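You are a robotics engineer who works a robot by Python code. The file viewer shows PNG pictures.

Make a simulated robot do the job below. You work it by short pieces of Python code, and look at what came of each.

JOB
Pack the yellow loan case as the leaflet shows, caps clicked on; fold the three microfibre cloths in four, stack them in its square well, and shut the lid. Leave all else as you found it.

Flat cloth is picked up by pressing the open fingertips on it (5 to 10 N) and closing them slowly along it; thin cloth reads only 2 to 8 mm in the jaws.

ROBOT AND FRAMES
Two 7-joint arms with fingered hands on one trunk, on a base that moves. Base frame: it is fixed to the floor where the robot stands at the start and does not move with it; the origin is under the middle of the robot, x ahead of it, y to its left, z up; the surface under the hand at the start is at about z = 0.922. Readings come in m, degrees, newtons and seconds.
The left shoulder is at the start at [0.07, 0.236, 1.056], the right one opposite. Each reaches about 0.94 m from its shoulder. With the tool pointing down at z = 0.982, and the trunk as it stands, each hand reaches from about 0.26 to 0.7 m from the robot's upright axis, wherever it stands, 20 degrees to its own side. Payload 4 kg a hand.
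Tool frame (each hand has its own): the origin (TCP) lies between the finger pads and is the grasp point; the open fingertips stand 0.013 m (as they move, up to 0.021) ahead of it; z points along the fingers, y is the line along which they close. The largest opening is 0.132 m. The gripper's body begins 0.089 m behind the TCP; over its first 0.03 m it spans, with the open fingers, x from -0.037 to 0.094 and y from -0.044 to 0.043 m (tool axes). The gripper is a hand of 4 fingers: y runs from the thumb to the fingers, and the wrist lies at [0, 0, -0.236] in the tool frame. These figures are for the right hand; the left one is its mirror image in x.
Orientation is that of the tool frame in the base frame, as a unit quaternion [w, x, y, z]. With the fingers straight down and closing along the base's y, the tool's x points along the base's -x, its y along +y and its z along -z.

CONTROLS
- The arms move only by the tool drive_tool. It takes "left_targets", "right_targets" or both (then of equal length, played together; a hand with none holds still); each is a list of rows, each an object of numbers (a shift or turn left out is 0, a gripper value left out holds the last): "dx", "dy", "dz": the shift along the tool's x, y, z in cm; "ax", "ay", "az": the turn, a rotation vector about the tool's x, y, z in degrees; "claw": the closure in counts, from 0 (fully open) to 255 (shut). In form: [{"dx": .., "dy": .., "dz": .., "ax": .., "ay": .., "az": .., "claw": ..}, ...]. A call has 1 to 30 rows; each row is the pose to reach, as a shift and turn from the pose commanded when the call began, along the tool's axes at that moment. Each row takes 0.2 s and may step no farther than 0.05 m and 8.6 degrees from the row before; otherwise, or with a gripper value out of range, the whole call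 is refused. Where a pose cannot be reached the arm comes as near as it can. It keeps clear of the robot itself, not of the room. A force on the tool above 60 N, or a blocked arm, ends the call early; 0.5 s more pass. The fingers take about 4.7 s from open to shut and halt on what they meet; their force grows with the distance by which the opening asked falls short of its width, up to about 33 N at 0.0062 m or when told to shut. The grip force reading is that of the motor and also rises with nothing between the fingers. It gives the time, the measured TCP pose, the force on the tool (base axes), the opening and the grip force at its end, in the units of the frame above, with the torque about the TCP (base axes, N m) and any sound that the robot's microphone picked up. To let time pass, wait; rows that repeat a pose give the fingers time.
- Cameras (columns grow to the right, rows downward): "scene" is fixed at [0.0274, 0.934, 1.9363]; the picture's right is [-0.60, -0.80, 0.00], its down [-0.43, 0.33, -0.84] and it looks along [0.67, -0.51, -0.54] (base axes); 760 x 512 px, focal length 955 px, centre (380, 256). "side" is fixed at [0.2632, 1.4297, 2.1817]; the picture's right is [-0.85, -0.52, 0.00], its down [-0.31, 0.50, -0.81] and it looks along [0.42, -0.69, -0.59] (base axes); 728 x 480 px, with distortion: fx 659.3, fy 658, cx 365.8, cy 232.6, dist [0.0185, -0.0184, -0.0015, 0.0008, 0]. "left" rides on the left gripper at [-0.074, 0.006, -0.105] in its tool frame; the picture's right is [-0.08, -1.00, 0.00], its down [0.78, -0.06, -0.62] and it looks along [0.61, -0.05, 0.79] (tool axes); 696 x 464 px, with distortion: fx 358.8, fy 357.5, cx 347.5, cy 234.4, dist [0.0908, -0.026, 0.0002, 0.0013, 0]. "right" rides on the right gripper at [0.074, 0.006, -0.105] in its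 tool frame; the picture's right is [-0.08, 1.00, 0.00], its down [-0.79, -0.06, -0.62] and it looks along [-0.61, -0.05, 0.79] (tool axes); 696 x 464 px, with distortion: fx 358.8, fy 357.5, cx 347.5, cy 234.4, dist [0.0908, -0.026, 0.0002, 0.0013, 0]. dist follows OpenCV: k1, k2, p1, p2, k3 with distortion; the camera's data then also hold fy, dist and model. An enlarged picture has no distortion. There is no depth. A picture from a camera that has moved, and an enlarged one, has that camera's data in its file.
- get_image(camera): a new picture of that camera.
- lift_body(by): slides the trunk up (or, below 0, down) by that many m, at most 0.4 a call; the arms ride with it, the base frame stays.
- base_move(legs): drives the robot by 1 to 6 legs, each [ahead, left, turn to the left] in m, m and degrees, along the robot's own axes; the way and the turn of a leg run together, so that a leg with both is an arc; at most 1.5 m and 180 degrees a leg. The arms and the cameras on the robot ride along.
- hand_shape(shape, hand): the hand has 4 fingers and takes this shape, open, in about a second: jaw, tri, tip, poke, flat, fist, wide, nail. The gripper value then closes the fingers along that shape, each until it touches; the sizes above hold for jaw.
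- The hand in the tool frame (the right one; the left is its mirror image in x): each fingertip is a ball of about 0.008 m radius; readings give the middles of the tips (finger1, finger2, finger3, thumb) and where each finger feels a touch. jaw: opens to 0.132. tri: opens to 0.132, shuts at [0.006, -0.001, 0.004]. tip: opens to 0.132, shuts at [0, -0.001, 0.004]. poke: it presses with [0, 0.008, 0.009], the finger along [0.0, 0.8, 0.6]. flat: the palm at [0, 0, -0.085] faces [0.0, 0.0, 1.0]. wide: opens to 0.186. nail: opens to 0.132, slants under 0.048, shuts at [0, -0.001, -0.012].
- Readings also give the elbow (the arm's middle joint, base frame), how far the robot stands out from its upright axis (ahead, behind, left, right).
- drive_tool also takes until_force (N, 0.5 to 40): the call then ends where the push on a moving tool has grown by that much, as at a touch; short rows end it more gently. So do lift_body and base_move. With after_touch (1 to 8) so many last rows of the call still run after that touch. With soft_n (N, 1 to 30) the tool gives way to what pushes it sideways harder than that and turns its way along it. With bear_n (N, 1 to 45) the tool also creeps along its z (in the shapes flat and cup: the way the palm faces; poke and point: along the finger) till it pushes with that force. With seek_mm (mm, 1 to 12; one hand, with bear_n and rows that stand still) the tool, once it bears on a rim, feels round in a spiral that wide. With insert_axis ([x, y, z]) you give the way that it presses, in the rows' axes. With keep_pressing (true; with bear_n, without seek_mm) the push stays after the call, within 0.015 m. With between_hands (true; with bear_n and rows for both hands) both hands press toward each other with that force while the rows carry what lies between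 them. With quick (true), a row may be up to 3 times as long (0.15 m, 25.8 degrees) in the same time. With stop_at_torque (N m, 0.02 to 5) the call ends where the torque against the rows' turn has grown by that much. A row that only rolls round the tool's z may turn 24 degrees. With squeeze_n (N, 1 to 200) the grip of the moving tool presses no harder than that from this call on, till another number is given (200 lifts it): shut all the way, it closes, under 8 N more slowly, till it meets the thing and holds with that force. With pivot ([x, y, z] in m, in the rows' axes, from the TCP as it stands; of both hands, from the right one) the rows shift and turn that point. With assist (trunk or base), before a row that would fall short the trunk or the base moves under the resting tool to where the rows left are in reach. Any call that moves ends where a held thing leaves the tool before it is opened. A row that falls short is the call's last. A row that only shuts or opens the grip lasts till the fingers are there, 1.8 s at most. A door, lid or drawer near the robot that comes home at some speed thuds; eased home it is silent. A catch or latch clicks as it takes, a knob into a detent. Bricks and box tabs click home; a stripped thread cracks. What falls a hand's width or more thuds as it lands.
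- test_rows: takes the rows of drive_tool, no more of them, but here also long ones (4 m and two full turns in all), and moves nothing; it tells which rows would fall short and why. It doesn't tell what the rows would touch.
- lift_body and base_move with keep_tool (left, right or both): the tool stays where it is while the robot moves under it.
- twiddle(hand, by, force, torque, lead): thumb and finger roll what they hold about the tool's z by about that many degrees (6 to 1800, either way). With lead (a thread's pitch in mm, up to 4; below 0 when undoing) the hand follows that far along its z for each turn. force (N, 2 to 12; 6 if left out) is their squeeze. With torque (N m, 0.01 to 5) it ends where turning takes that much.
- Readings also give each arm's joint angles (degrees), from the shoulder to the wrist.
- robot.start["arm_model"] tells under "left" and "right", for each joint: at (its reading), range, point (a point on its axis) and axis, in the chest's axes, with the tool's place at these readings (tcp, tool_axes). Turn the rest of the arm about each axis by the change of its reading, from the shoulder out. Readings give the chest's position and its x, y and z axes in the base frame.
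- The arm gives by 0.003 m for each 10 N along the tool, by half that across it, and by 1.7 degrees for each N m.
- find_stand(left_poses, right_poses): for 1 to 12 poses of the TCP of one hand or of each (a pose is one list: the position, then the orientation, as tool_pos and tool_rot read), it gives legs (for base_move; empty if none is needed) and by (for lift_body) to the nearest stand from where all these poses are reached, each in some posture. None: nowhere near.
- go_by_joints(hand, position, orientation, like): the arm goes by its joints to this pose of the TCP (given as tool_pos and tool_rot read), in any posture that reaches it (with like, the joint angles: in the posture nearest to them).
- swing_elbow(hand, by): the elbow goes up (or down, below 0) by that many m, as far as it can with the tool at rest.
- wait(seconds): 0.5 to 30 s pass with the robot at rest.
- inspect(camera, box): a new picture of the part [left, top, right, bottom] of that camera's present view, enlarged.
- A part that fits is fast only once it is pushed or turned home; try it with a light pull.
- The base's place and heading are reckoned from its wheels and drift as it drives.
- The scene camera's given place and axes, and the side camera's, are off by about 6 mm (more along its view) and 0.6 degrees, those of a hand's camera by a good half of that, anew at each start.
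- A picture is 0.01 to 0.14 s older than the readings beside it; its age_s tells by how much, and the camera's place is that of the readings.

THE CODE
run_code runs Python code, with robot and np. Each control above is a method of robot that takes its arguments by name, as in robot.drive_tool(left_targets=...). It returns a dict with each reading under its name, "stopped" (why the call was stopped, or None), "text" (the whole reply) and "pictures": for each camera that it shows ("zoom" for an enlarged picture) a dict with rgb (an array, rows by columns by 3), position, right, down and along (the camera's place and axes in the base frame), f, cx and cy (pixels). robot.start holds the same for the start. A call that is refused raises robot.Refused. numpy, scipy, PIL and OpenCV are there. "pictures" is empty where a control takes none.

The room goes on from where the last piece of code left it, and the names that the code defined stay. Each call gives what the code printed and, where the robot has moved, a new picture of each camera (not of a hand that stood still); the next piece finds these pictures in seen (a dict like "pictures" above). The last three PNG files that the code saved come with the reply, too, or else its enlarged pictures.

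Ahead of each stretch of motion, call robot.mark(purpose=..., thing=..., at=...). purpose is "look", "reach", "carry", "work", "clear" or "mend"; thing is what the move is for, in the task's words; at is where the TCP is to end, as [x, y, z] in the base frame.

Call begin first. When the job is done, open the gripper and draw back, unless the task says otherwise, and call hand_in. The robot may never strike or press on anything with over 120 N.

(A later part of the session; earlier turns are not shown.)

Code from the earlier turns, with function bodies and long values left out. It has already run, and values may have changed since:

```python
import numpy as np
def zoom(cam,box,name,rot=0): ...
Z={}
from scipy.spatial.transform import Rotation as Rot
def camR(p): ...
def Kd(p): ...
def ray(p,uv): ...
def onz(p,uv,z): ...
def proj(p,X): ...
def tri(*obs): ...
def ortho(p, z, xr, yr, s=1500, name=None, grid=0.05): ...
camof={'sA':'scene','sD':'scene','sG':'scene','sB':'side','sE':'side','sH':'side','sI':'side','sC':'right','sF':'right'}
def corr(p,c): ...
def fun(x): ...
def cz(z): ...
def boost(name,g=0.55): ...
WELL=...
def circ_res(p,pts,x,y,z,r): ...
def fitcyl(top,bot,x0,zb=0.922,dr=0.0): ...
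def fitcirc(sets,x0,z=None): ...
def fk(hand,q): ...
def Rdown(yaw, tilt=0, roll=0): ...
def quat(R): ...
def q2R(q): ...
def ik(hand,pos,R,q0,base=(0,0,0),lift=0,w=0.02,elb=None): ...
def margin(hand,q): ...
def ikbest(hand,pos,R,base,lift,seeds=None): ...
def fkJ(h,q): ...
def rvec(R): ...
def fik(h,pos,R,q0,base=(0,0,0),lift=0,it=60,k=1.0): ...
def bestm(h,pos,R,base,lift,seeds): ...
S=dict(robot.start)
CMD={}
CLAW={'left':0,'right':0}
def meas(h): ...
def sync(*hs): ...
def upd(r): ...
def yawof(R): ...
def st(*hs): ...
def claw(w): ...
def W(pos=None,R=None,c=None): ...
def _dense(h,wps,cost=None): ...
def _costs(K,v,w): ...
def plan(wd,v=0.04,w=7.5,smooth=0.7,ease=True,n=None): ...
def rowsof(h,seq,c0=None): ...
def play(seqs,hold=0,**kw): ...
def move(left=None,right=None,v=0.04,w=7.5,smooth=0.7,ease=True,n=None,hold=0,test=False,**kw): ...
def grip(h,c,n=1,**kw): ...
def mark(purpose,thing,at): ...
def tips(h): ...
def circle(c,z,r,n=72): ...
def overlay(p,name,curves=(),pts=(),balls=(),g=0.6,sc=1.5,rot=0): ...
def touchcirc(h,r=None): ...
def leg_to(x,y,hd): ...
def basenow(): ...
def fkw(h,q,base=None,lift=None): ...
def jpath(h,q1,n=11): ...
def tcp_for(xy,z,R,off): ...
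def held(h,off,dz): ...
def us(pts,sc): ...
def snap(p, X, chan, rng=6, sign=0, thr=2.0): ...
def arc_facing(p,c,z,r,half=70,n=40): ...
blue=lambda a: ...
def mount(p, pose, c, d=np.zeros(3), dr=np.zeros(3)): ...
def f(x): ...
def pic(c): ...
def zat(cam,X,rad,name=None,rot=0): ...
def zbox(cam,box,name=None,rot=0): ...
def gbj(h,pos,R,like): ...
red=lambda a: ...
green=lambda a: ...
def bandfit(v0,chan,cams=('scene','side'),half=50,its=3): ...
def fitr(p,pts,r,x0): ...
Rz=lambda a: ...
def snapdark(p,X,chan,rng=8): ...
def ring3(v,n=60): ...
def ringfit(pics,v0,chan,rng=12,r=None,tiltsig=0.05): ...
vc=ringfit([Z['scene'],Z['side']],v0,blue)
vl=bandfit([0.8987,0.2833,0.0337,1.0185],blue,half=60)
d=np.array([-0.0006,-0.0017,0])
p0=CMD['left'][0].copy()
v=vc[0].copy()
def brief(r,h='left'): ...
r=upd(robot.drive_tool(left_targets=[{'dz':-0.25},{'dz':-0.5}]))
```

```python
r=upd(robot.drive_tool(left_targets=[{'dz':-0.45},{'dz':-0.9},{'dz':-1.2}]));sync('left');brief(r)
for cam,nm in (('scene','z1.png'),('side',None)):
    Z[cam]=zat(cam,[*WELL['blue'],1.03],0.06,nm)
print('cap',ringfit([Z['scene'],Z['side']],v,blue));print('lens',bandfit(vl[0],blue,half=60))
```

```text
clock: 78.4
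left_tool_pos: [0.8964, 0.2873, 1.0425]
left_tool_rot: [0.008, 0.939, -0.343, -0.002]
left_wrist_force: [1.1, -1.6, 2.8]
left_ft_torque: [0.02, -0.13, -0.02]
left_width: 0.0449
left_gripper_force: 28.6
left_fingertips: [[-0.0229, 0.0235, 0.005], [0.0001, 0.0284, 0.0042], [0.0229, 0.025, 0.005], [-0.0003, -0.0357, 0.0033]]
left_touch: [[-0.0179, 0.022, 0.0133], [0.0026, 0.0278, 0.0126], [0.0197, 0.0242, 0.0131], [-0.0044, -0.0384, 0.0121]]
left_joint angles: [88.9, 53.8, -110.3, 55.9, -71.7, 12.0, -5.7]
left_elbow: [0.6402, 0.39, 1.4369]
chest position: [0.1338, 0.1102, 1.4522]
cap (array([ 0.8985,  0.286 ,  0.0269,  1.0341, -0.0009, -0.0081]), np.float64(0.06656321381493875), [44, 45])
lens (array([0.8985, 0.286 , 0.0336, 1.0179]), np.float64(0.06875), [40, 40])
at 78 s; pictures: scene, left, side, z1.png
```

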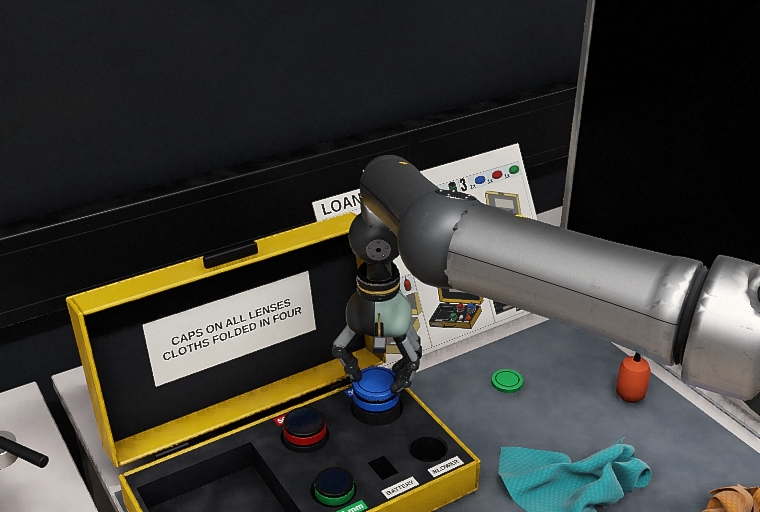

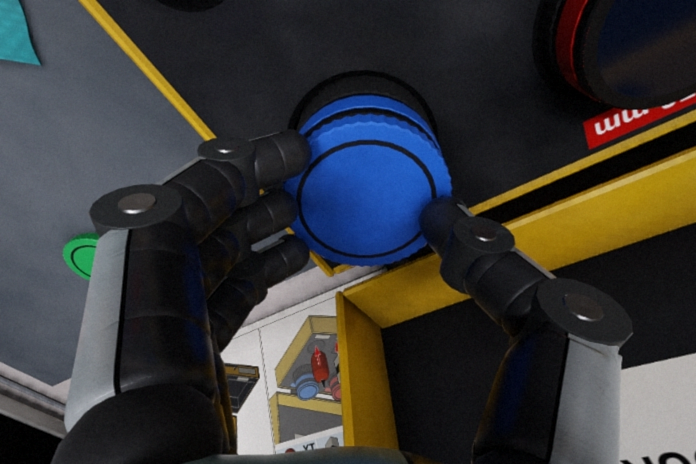

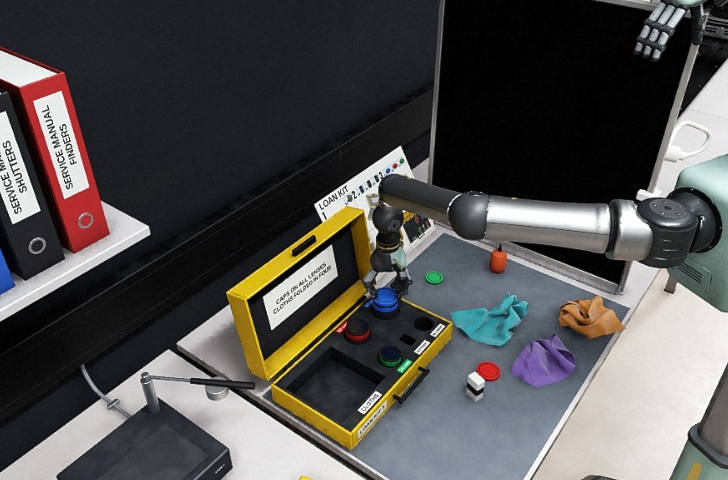

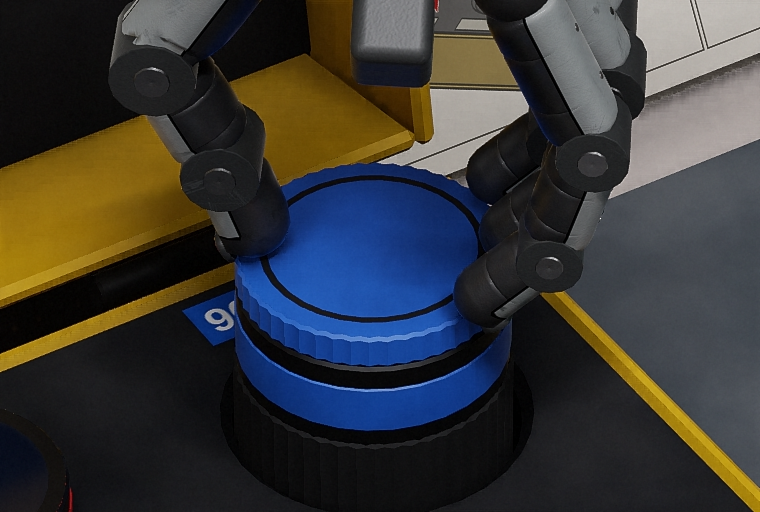

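```python
camof['cl']='right'
ortho(cz('cl'),0.93,(0.35,0.8),(-0.15,0.45),1600,'o2.png')
p0,R0=meas('left');CLAW['left']=claw(0.045)
Rc=Rdown(72,0,-0.6)
tp=np.array([0.594,0.3065,0.967])
mark('reach','red cap',tp)
wp=[W(p0+[-0.003,0,0.03],R0,claw(0.056)),W([0.72,0.30,1.05],Rdown(95),claw(0.07)),W(tp+[0.004,0,0.045],Rc,claw(0.076)),W(tp)]
move(left=wp,test=True)
move(left=wp,v=0.045,w=8);st('left')
pl=pic('left')
overlay(pl,'o1.png',[circle(tp,0.932,0.0292)],g=0.6)
```

```text
14 rows: every row is in reach
left fingertips at the last pose, as now bent (base frame): [[0.577, 0.335, 0.963], [0.565, 0.315, 0.964], [0.562, 0.292, 0.963], [0.625, 0.296, 0.964]]
t 81.6 stopped: None base [0.1344, 0.1102, -30.4] chest z 1.4529
left pos [0.5927 0.3055 0.9674] yaw 72.5 z [-0.02  0.   -1.  ] F [-0.1, 0.1, 0.4] T [-0.01, 0.0, 0.02] w 0.0742 g 0.1 
   q [83.0, 83.3, -120.4, 123.5, -58.5, -19.4, -42.4] elb [0.5379, 0.5401, 1.4289] 
   tips [[-0.0227, 0.0459, 0.0053], [0.0001, 0.0453, 0.0047], [0.0234, 0.0451, 0.0051], [0.0002, -0.047, 0.0033]]
at 82 s; pictures: scene, left, side, o2.png, o1.png
```

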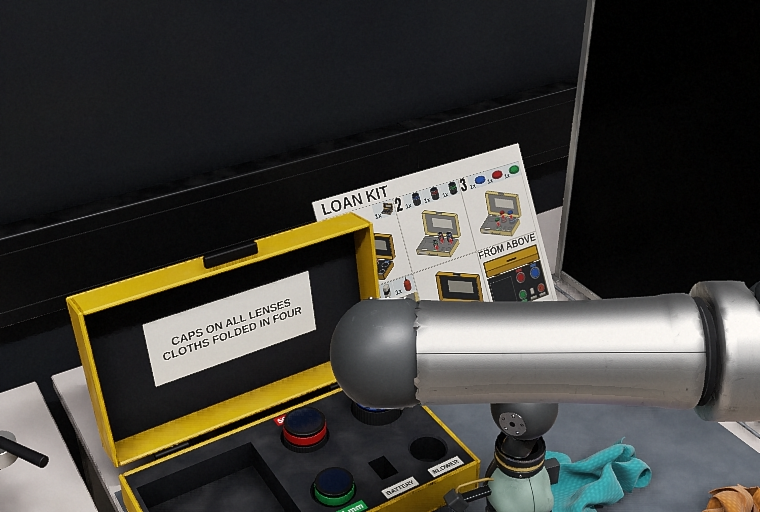

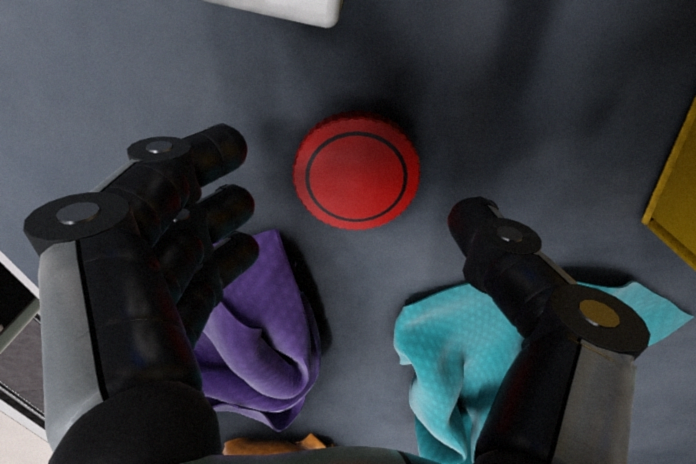

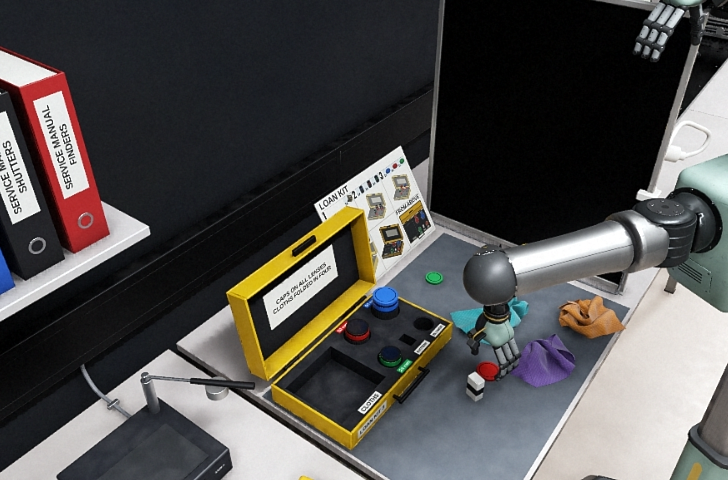

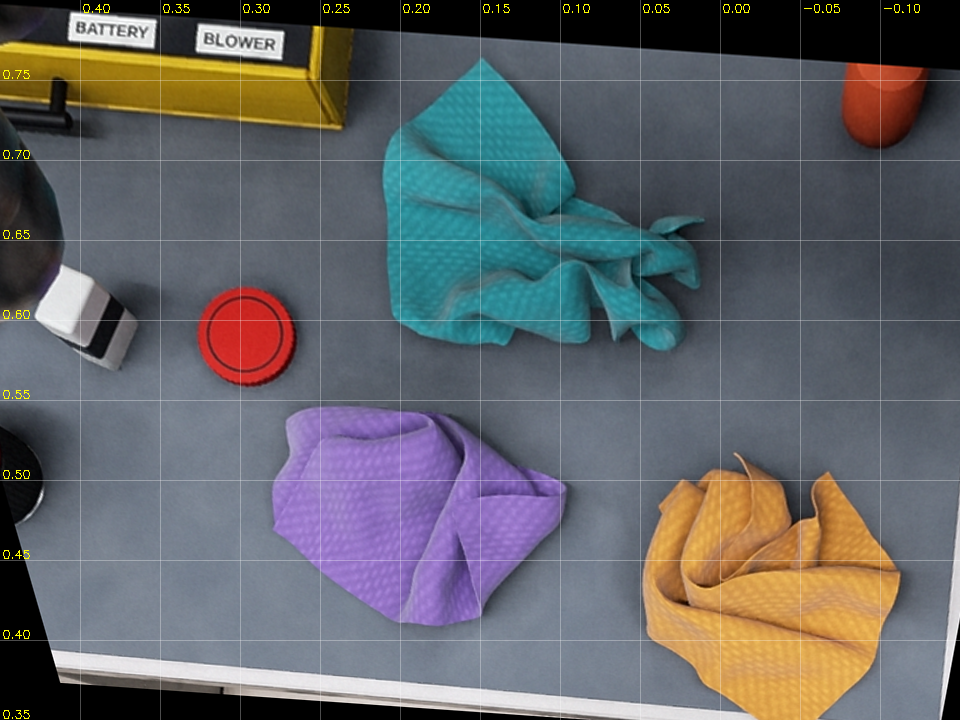

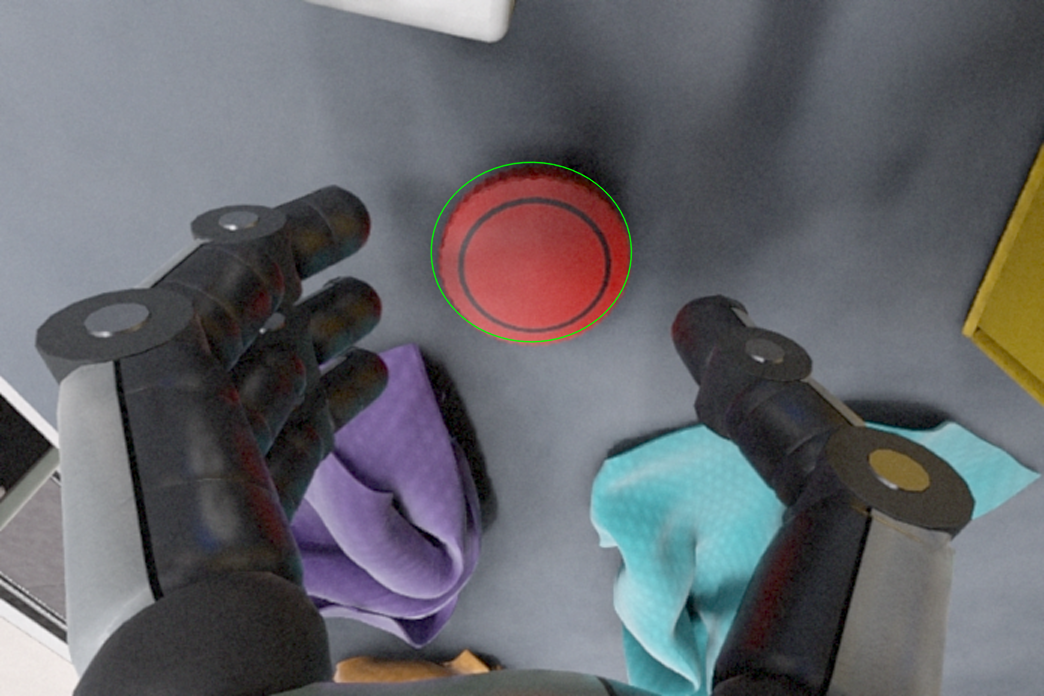

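```python
def capgrab(name,chan,ringpts,rr,Rc):
    pl=pic('left')
    v=fitcirc([(pl,ringpts)],[*meas('left')[0][:2],rr,0.932],z=0.932)[0];print('ring',v)
    tp=np.array([v[0],v[1],0.927])+(CMD['left'][0]-meas('left')[0])*[0.5,0.5,0]
    mark('reach',name,tp+[0,0,0.008])
    r=move(left=[W(tp+[0,0,0.02],Rc),W(tp)],v=0.01,smooth=0.2,until_force=2)
    print('touch at',meas('left')[0],S['left_ft_torque'])
    assert meas('left')[0][2]<0.94
    r=upd(robot.drive_tool(left_targets=[{'claw':255.0}],squeeze_n=18,bear_n=3));CLAW['left']=255;sync('left');brief(r);print(touchcirc('left'))
capgrab('red cap',red,us([(460,262),(483,216),(535,200),(588,218),(608,265),(587,312),(535,330),(482,310)],1.5),0.0233,Rc)
```

```text
ring [0.5946 0.3036 0.022 ]
STOPPED: stopped in row 6 (left hand): the force on the tool changed by as much as was asked; the commanded pose now lies on the row's line, as far along as the tool got
touch at [0.5939 0.3036 0.9332] [-0.06, -0.08, -0.01]
clock: 86.6
left_tool_pos: [0.5943, 0.3034, 0.9336]
left_tool_rot: [-0.006, -0.591, 0.806, 0.005]
left_wrist_force: [0.9, 0.5, 3.1]
left_ft_torque: [-0.02, -0.03, 0.02]
left_width: 0.048
left_gripper_force: 18.1
left_fingertips: [[-0.0233, 0.0222, 0.0053], [0.0005, 0.0333, 0.0056], [0.0228, 0.0259, 0.0053], [0.0004, -0.0387, 0.0031]]
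left_touch: [[-0.0181, 0.0193, 0.007], [0.0004, 0.0274, 0.006], [0.0203, 0.0221, 0.0062], [0.0004, -0.0333, 0.0051]]
left_joint angles: [78.2, 79.5, -121.6, 119.1, -51.9, -20.8, -44.3]
left_elbow: [0.553, 0.5259, 1.419]
chest position: [0.1336, 0.1113, 1.4529]
(array([ 0.0028, -0.0029,  0.0305]), array([ 0. , -0.1,  0. , -0. ]))
at 87 s; pictures: scene, left, side
```

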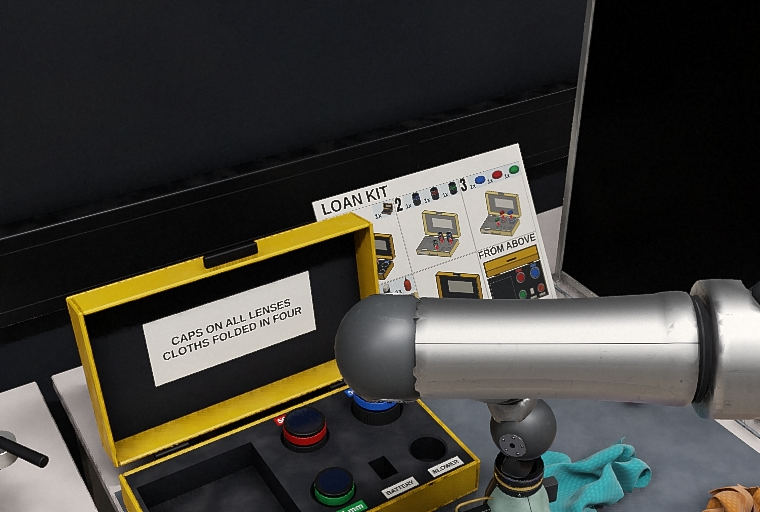

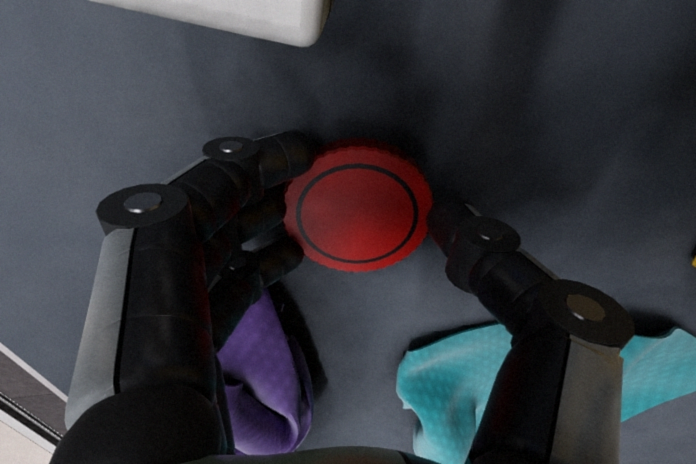

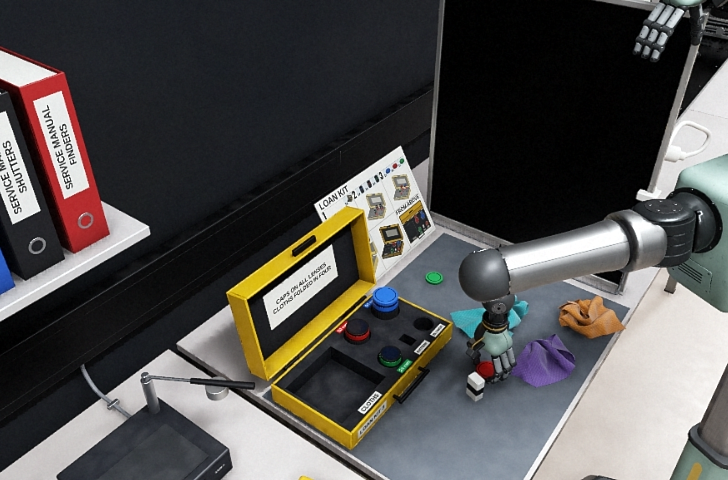

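```python
def capcarry(name,key,yaw,zh,via,dxy):
    off=touchcirc('left')[0];p0,R0=meas('left')
    Rk=Rz(yaw-yawof(R0))@R0
    hov=tcp_for(WELL[key]+dxy,zh,Rk,off)
    mark('carry',name,hov)
    r=move(left=[W(p0+[0,0,0.012]),W(p0+[0,0,0.05])]+[W(a,Rz((yaw-yawof(R0))*f)@R0) for a,f in via]+[W(hov+[-0.012,0,0.018],Rk),W(hov)],smooth=0.5)
    st('left');print(S.get('left_touch'),touchcirc('left'))
    for cam,nm in (('scene','z1.png'),('side','z2.png')):
        Z[cam]=zat(cam,[*WELL[key],zh-0.015],0.06,nm);boost(nm,0.6)
    return off
off=capcarry('red cap','red',132,1.036,[([0.66,0.32,1.04],0.3),([0.80,0.38,1.07],0.9)],[0.001,0.008])
c=held('left',off,0.0035)-[0.001,0.008,-0.003]
vc=ringfit([Z['scene'],Z['side']],[c[0],c[1],0.0233,c[2]],red,rng=14);print('cap',vc)
vl=bandfit([*WELL['red'],0.0298,1.005],red,half=50);print('lens',vl)
overlay(Z['scene'],'z1.png',[ring3(vc[0]),arc_facing(Z['scene'],vl[0],vl[0][3],vl[0][2])],sc=1)
overlay(Z['side'],'z2.png',[ring3(vc[0]),arc_facing(Z['side'],vl[0],vl[0][3],vl[0][2])],sc=1)
```

```text
t 90.7 stopped: None base [0.1344, 0.1102, -30.4] chest z 1.4535
left pos [0.9102 0.408  1.0353] yaw 131.7 z [-0.011 -0.01  -1.   ] F [-0.1, -0.1, 0.6] T [0.01, -0.02, 0.02] w 0.048 g 18.3 
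   q [85.8, 57.1, -112.2, 40.3, -71.3, 18.5, -31.4] elb [0.631, 0.4092, 1.4268] 
   tips [[-0.0233, 0.0222, 0.0053], [0.0005, 0.0333, 0.0056], [0.0228, 0.0259, 0.0053], [0.0, -0.0376, 0.0026]]
[[-0.0176, 0.0178, 0.0058], [0.0014, 0.0274, 0.0064], [0.0204, 0.022, 0.0066], [0.0012, -0.0327, 0.0045]] (array([ 0.0039, -0.0028,  0.03  ]), array([-0.2,  0.3, -0.2,  0. ]))
cap (array([ 0.9129,  0.3984,  0.0241,  1.0333, -0.0162, -0.1482]), np.float64(0.495860611359566), [38, 39])
lens (array([0.913 , 0.4027, 0.0297, 1.0035]), np.float64(0.11375000000000002), [40, 40])
at 91 s; pictures: scene, left, side, z1.png, z2.png
```

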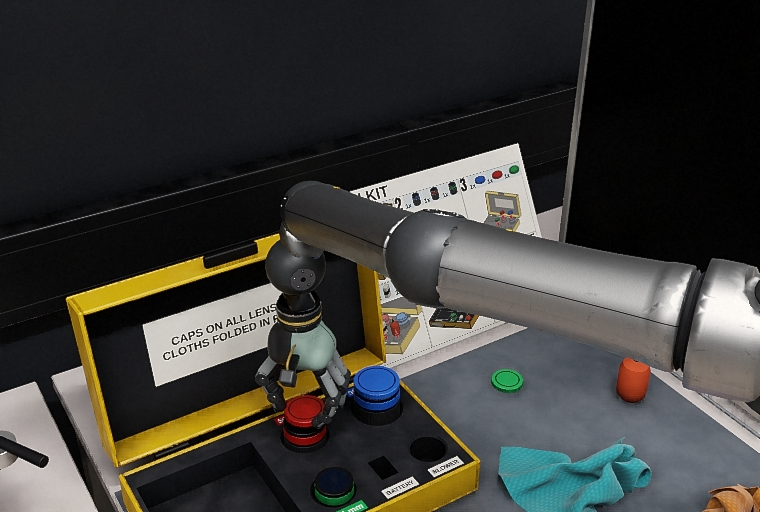

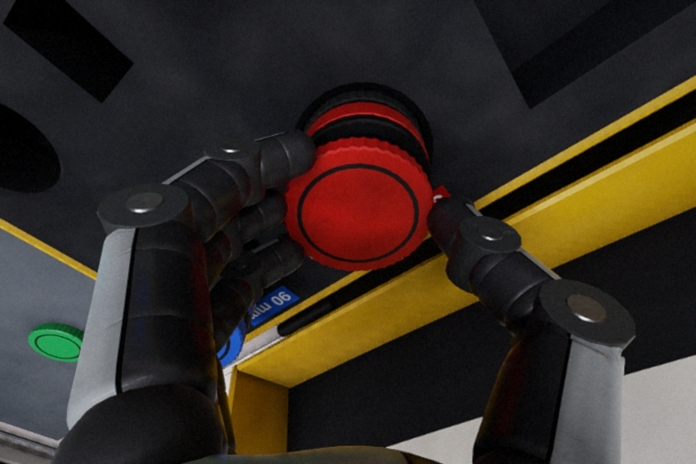

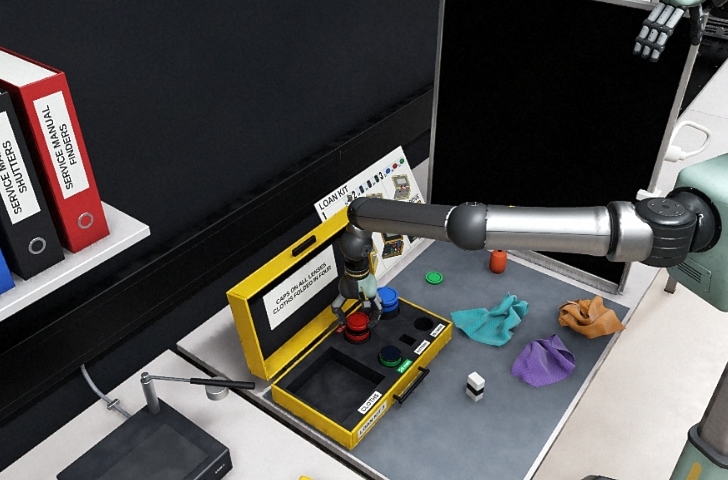

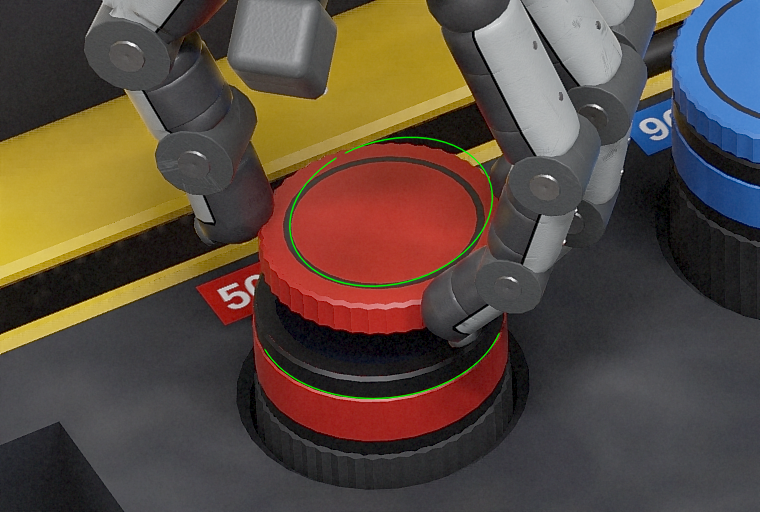

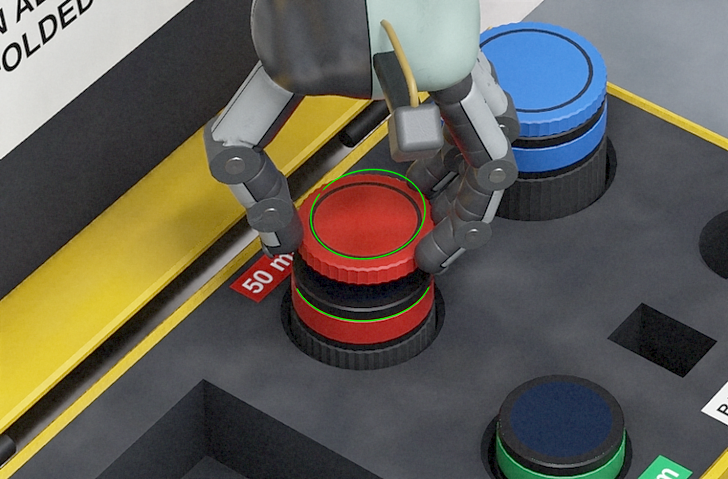

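```python
v0=fitcirc([(Z['scene'],[(287,222),(380,158),(481,218),(378,286)]),(Z['side'],[(310,220),(365,184),(421,222),(365,258)])],[0.91,0.4,0.023,1.03])[0];print(v0)
vc=ringfit([Z['scene'],Z['side']],v0,red,rng=7);print('cap',vc, 'lens',vl)
```

```text
[0.9124 0.4007 0.0229 1.0314]
cap (array([ 0.9128,  0.4005,  0.0229,  1.0312, -0.0174,  0.0069]), np.float64(0.09384819425454571), [56, 60]) lens (array([0.913 , 0.4027, 0.0297, 1.0035]), np.float64(0.11375000000000002), [40, 40])
at 91 s; pictures: none, as the robot has not moved
```

```python
def capset(name,key,chan,vc,vl,F=25):
    d=np.r_[(vl[0][:2]-vc[0][:2]),0];p0,R0=CMD['left'];p0=p0.copy()
    n_=np.array([-vc[0][4],-vc[0][5],1]);n_/=np.linalg.norm(n_);Rt=Rot.from_rotvec(0.7*np.cross(n_,[0,0,1])).as_matrix()
    gap=vc[0][3]-(vl[0][3]+0.017);print('d',d,'gap',gap)
    mark('carry',name,p0+d+[0,0,-gap])
    r=move(left=[W(p0+d+[0,0,-gap/2],Rt@R0),W(p0+d+[0,0,-gap-0.008])],v=0.005,smooth=0.2,until_force=4,squeeze_n=26)
    for cam in ('scene','side'): Z[cam]=zat(cam,[*WELL[key],vl[0][3]+0.015],0.06)
    v=vc[0].copy();v[:2]+=d[:2];v[3]-=gap;v[4:]=0
    c=ringfit([Z['scene'],Z['side']],v,chan,rng=7);l=bandfit(vl[0],chan,half=50);print('cap',c,'\nlens',l)
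    if np.linalg.norm(c[0][:2]-l[0][:2])<0.0015 and np.hypot(*c[0][4:])<0.04:
        mark('work',name,meas('left')[0]+[0,0,-0.002])
        r=upd(robot.drive_tool(left_targets=[{}]*7,bear_n=F));sync('left');brief(r)
    for cam,nm in (('scene','z1.png'),('side','z2.png')): Z[cam]=zat(cam,[*WELL[key],vl[0][3]+0.015],0.06,nm)
    print('cap',ringfit([Z['scene'],Z['side']],v,chan,rng=7))
capset('red cap','red',red,vc,vl)
```

```text
d [0.0002 0.0022 0.    ] gap 0.010773405778575107
STOPPED: stopped in row 4 (left hand): the force on the tool changed by as much as was asked; the commanded pose now lies on the row's line, as far along as the tool got
cap (array([ 0.9142,  0.4033,  0.0229,  1.0214, -0.0063,  0.0121]), np.float64(0.09124941747159204), [39, 38]) 
lens (array([0.9141, 0.4029, 0.0298, 1.0037]), np.float64(0.13000000000000003), [40, 40])
clock: 93.5
left_tool_pos: [0.9093, 0.4112, 1.0297]
left_tool_rot: [0.008, 0.913, -0.407, 0.007]
left_wrist_force: [-1.9, 3.2, 24.6]
left_mean force: [-1.32, 2.83, 19.39]
left_ft_torque: [-0.06, 0.06, -0.02]
left_width: 0.0378
left_gripper_force: 26.9
left_fingertips: [[-0.0231, 0.0146, 0.0039], [0.0004, 0.0275, 0.0039], [0.0226, 0.0235, 0.0052], [0.0002, -0.03, 0.0015]]
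left_touch: [[-0.0172, 0.0144, 0.0127], [0.0027, 0.026, 0.0121], [0.0186, 0.022, 0.0143], [0.0013, -0.0332, 0.013]]
left_joint angles: [84.3, 57.3, -111.5, 39.5, -69.4, 18.9, -31.5]
left_elbow: [0.6301, 0.4111, 1.4222]
chest position: [0.1298, 0.1104, 1.4538]
heard: snap
cap (array([ 0.9135,  0.4036,  0.023 ,  1.0199, -0.0032,  0.0032]), np.float64(0.0792713390925869), [39, 38])
at 94 s; pictures: scene, left, side, z1.png, z2.png
```

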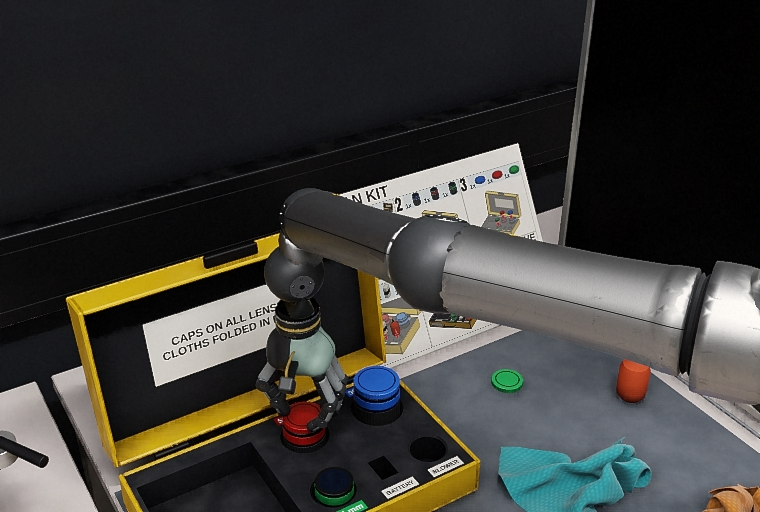

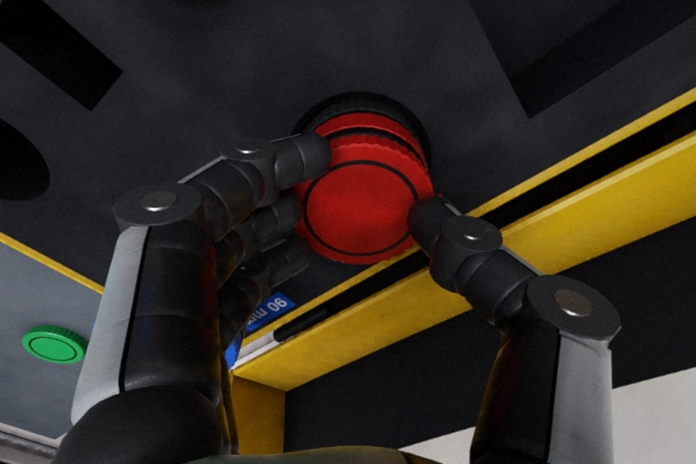

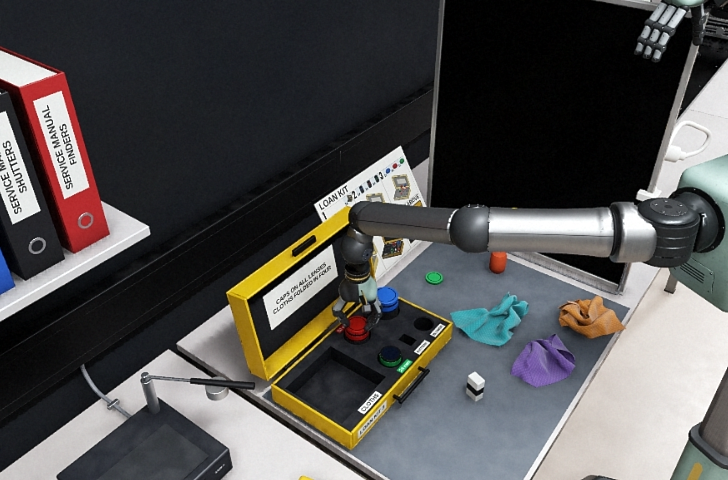

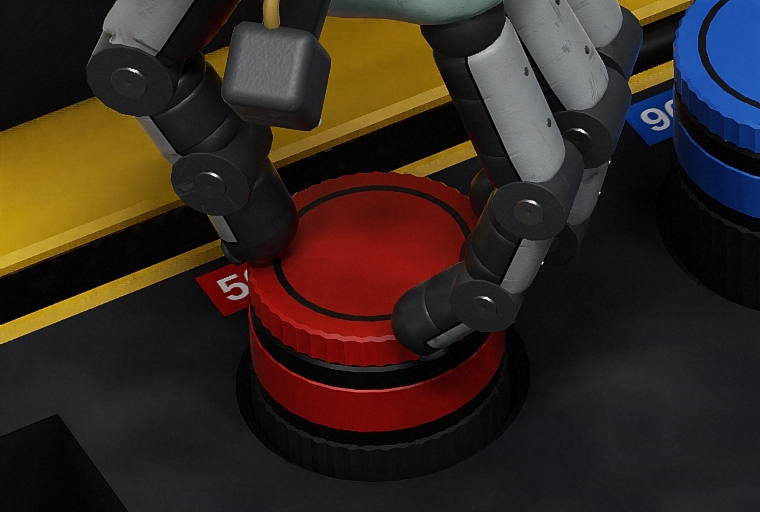

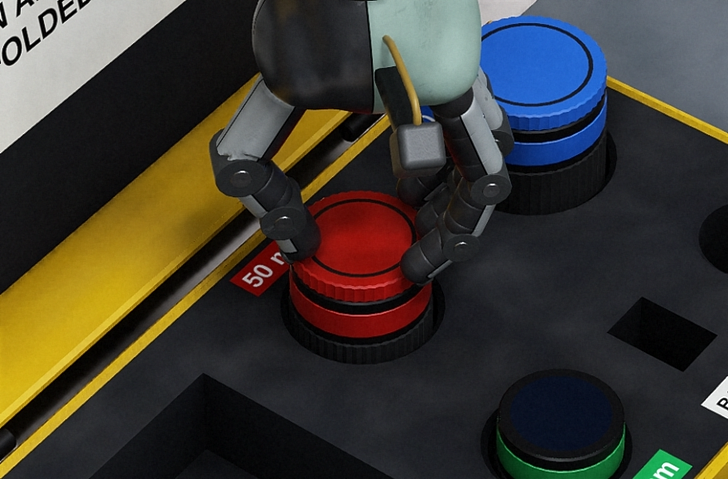

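```python
def resync(h):
    p,R=meas(h);F=np.array(S[h+'_wrist_force']);CMD[h]=(p-np.array([0,0,max(F[2],0)*0.00052]),R)
resync('left');p0,R0=meas('left');CLAW['left']=claw(0.038)
Rc=Rdown(140,0,-0.8)
tp=np.array([0.8755,0.047,0.967])
mark('reach','green cap',tp)
wp=[W(p0+[-0.002,0,0.03],R0,claw(0.042)),W([0.88,0.35,1.085],Rc,claw(0.05)),W([0.87,0.17,1.07],Rc,claw(0.066)),W(tp+[0,0.012,0.04],Rc,claw(0.069)),W(tp)]
move(left=wp,test=True)
move(left=wp,v=0.045,w=8);st('left')
pl=pic('left')
overlay(pl,'o1.png',[circle(tp,0.93,0.0256)],g=0.6)
for cam,nm in (('scene','z1.png'),('side','z2.png')): Z[cam]=zat(cam,[0.87,0.37,1.0],0.1,nm)
```

```text
14 rows: every row is in reach
left fingertips at the last pose, as now bent (base frame): [[0.847, 0.05, 0.964], [0.857, 0.027, 0.964], [0.877, 0.015, 0.963], [0.894, 0.07, 0.965]]
t 97.1 stopped: None base [0.1344, 0.1102, -30.4] chest z 1.4526
left pos [0.8743 0.048  0.9667] yaw 139.6 z [-0.01  -0.003 -1.   ] F [0.5, 0.0, 0.6] T [0.01, 0.09, 0.01] w 0.0674 g 0.1 
   q [79.5, 18.6, -114.2, 30.7, -66.4, 18.1, 8.0] elb [0.637, 0.184, 1.378] 
   tips [[-0.0232, 0.0424, 0.0049], [0.0004, 0.0418, 0.0052], [0.0241, 0.0417, 0.0047], [0.0002, -0.0441, 0.0029]]
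at 97 s; pictures: scene, left, side, o1.png, z1.png, z2.png
```

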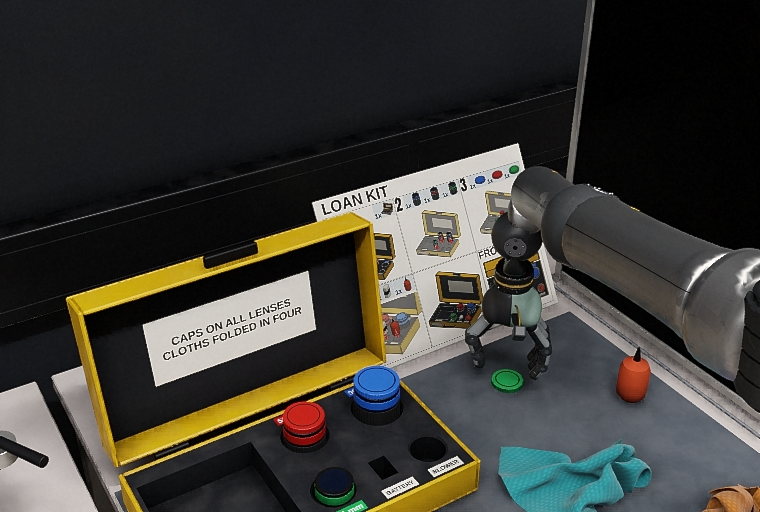

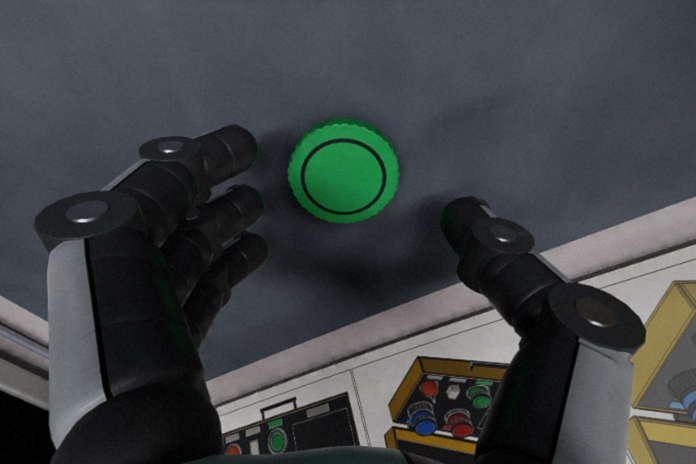

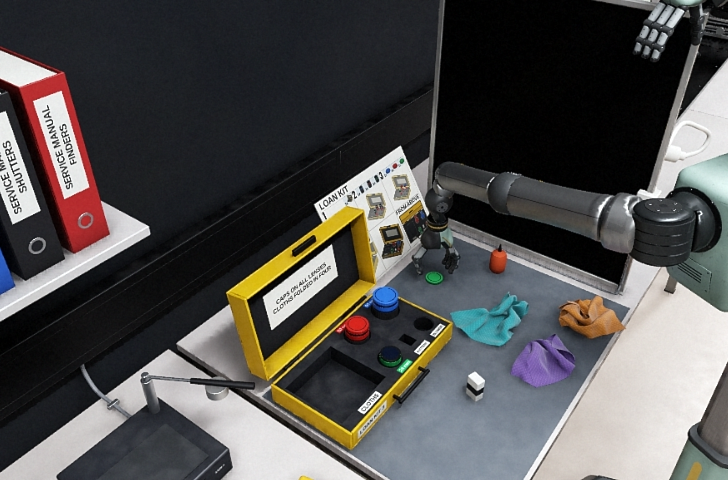

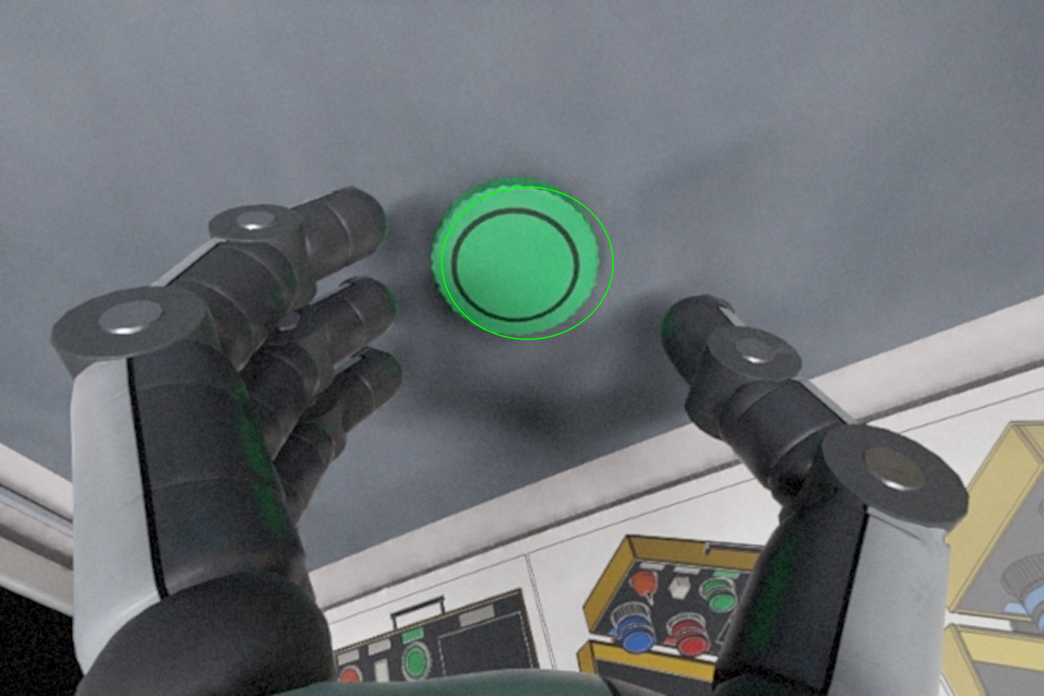

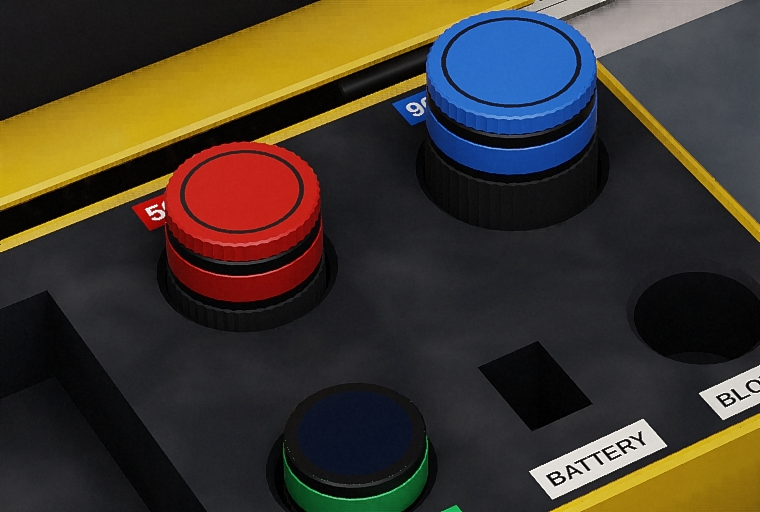

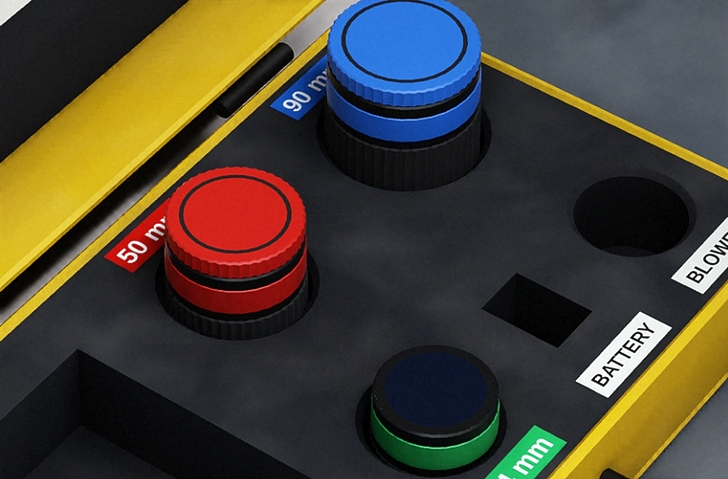

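```python
ring=us([(454,265),(472,226),(516,210),(560,226),(577,265),(559,303),(516,319),(472,303)],1.5)
v=fitr(pl,ring,0.0189,[0.87,0.04,0.93]);print(v,fitcirc([(pl,ring)],[0.87,0.04,0.019,0.93],z=0.929)[0])
v=fitcirc([(pl,ring)],[0.87,0.04,0.019,0.93],z=0.929)[0]
tp=np.array([v[0],v[1],0.925])+(CMD['left'][0]-meas('left')[0])*[0.5,0.5,0]
mark('reach','green cap',tp+[0,0,0.008])
r=move(left=[W(tp+[0,0,0.022],Rc),W(tp)],v=0.01,smooth=0.2,until_force=2)
print('touch at',meas('left')[0],S['left_ft_torque'])
assert meas('left')[0][2]<0.94
r=upd(robot.drive_tool(left_targets=[{'claw':255.0}],squeeze_n=12,bear_n=4));CLAW['left']=255;resync('left');brief(r);print(touchcirc('left'))
```

```text
[0.8747 0.0433 0.926 ] [0.8734 0.0443 0.0185]
STOPPED: stopped in row 6 (left hand): the force on the tool changed by as much as was asked; the commanded pose now lies on the row's line, as far along as the tool got
touch at [0.8743 0.0439 0.9349] [-0.06, -0.02, -0.01]
clock: 102.5
left_tool_pos: [0.8736, 0.0434, 0.935]
left_tool_rot: [0.006, 0.939, -0.344, -0.005]
left_wrist_force: [-0.2, -0.3, 3.5]
left_ft_torque: [-0.1, 0.09, -0.02]
left_width: 0.0393
left_gripper_force: 12.3
left_fingertips: [[-0.0228, 0.0138, 0.0054], [-0.0007, 0.0299, 0.0051], [0.0229, 0.0234, 0.0053], [0.0, -0.0338, 0.0029]]
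left_touch: [[-0.0181, 0.012, 0.0064], [0.0005, 0.0236, 0.0064], [0.0219, 0.0203, 0.0088], [0.0008, -0.0267, 0.0049]]
left_joint angles: [75.3, 11.9, -124.0, 19.6, -60.8, 28.6, 9.7]
left_elbow: [0.617, 0.1519, 1.349]
chest position: [0.1346, 0.1089, 1.4539]
(array([ 0.0056, -0.0011,  0.0263]), array([ 0.7, -1.1,  0.6, -0.2]))
at 102 s; pictures: scene, left, side
```

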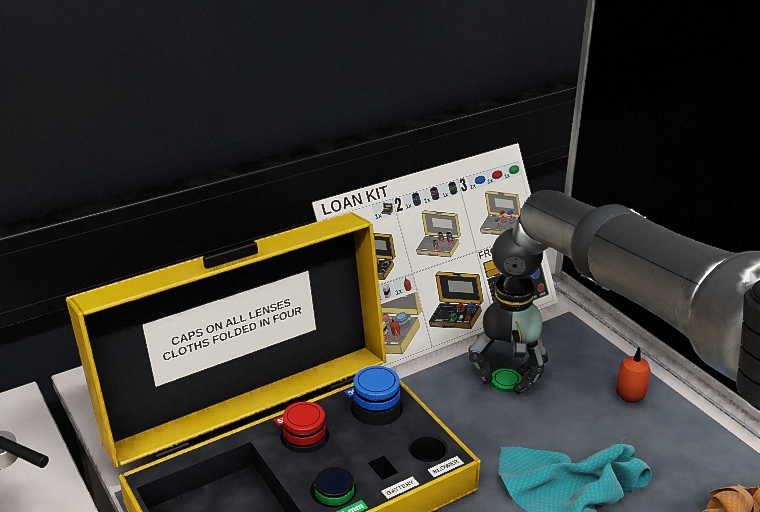

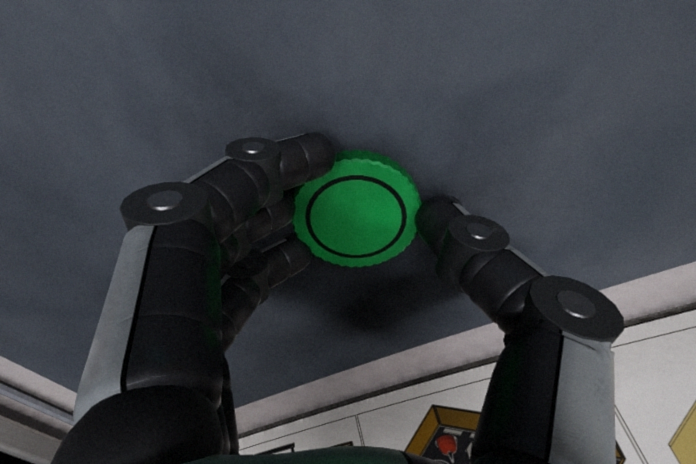

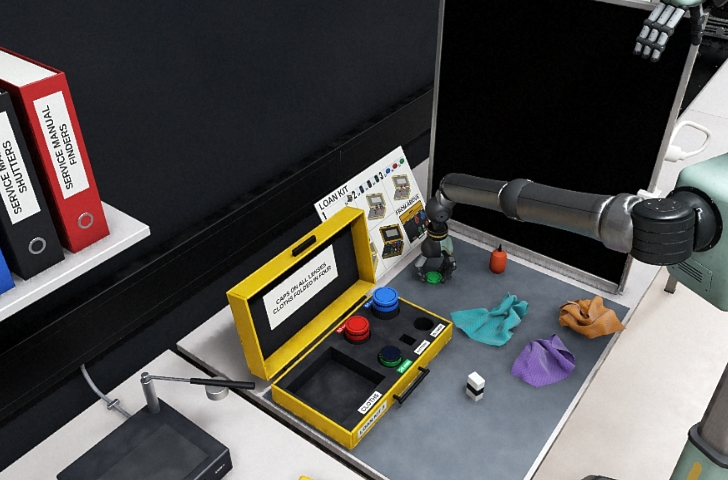

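```python
p0,R0=meas('left');off=touchcirc('left',0.0256)[0];print(off)
hov=tcp_for(WELL['green']+[0.0005,0.0075],1.021,R0,off)
mark('carry','green cap',hov)
r=move(left=[W(p0+[0,0,0.018],R0)],v=0.012,ease=False)
print(S.get('left_touch'),S['left_width'])
if not r['stopped'] and S['left_width']>0.037:
    r=move(left=[W([0.85,0.09,1.03]),W([0.79,0.22,1.06]),W([0.785,0.36,1.055]),W(hov+[-0.003,-0.01,0.018]),W(hov)],v=0.035)
st('left');print(S.get('left_touch'))
for cam,nm in (('scene','z1.png'),('side','z2.png')):
    Z[cam]=zat(cam,[*WELL['green'],1.005],0.06,nm);boost(nm,0.6)
```

```text
[ 0.0052 -0.0008]
[[-0.0175, 0.011, 0.0059], [0.0019, 0.023, 0.0052], [0.0196, 0.0182, 0.0063], [0.0008, -0.028, 0.0064]] 0.039
t 108.0 stopped: None base [0.1344, 0.1102, -30.4] chest z 1.4536
left pos [0.797  0.4405 1.0231] yaw 139.9 z [-0.011 -0.002 -1.   ] F [-0.2, 0.2, -0.1] T [-0.04, -0.03, 0.01] w 0.0393 g 8.5 
   q [90.5, 81.7, -112.7, 80.4, -68.4, 4.0, -10.4] elb [0.549, 0.5319, 1.4431] 
   tips [[-0.0228, 0.0138, 0.0054], [-0.0001, 0.0287, 0.005], [0.0228, 0.0228, 0.0065], [-0.0003, -0.0348, 0.0032]]
[[-0.0188, 0.0118, 0.0057], [0.0009, 0.0235, 0.0061], [0.0208, 0.0181, 0.0054], [0.001, -0.0279, 0.0061]]
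at 108 s; pictures: scene, left, side, z1.png, z2.png
```

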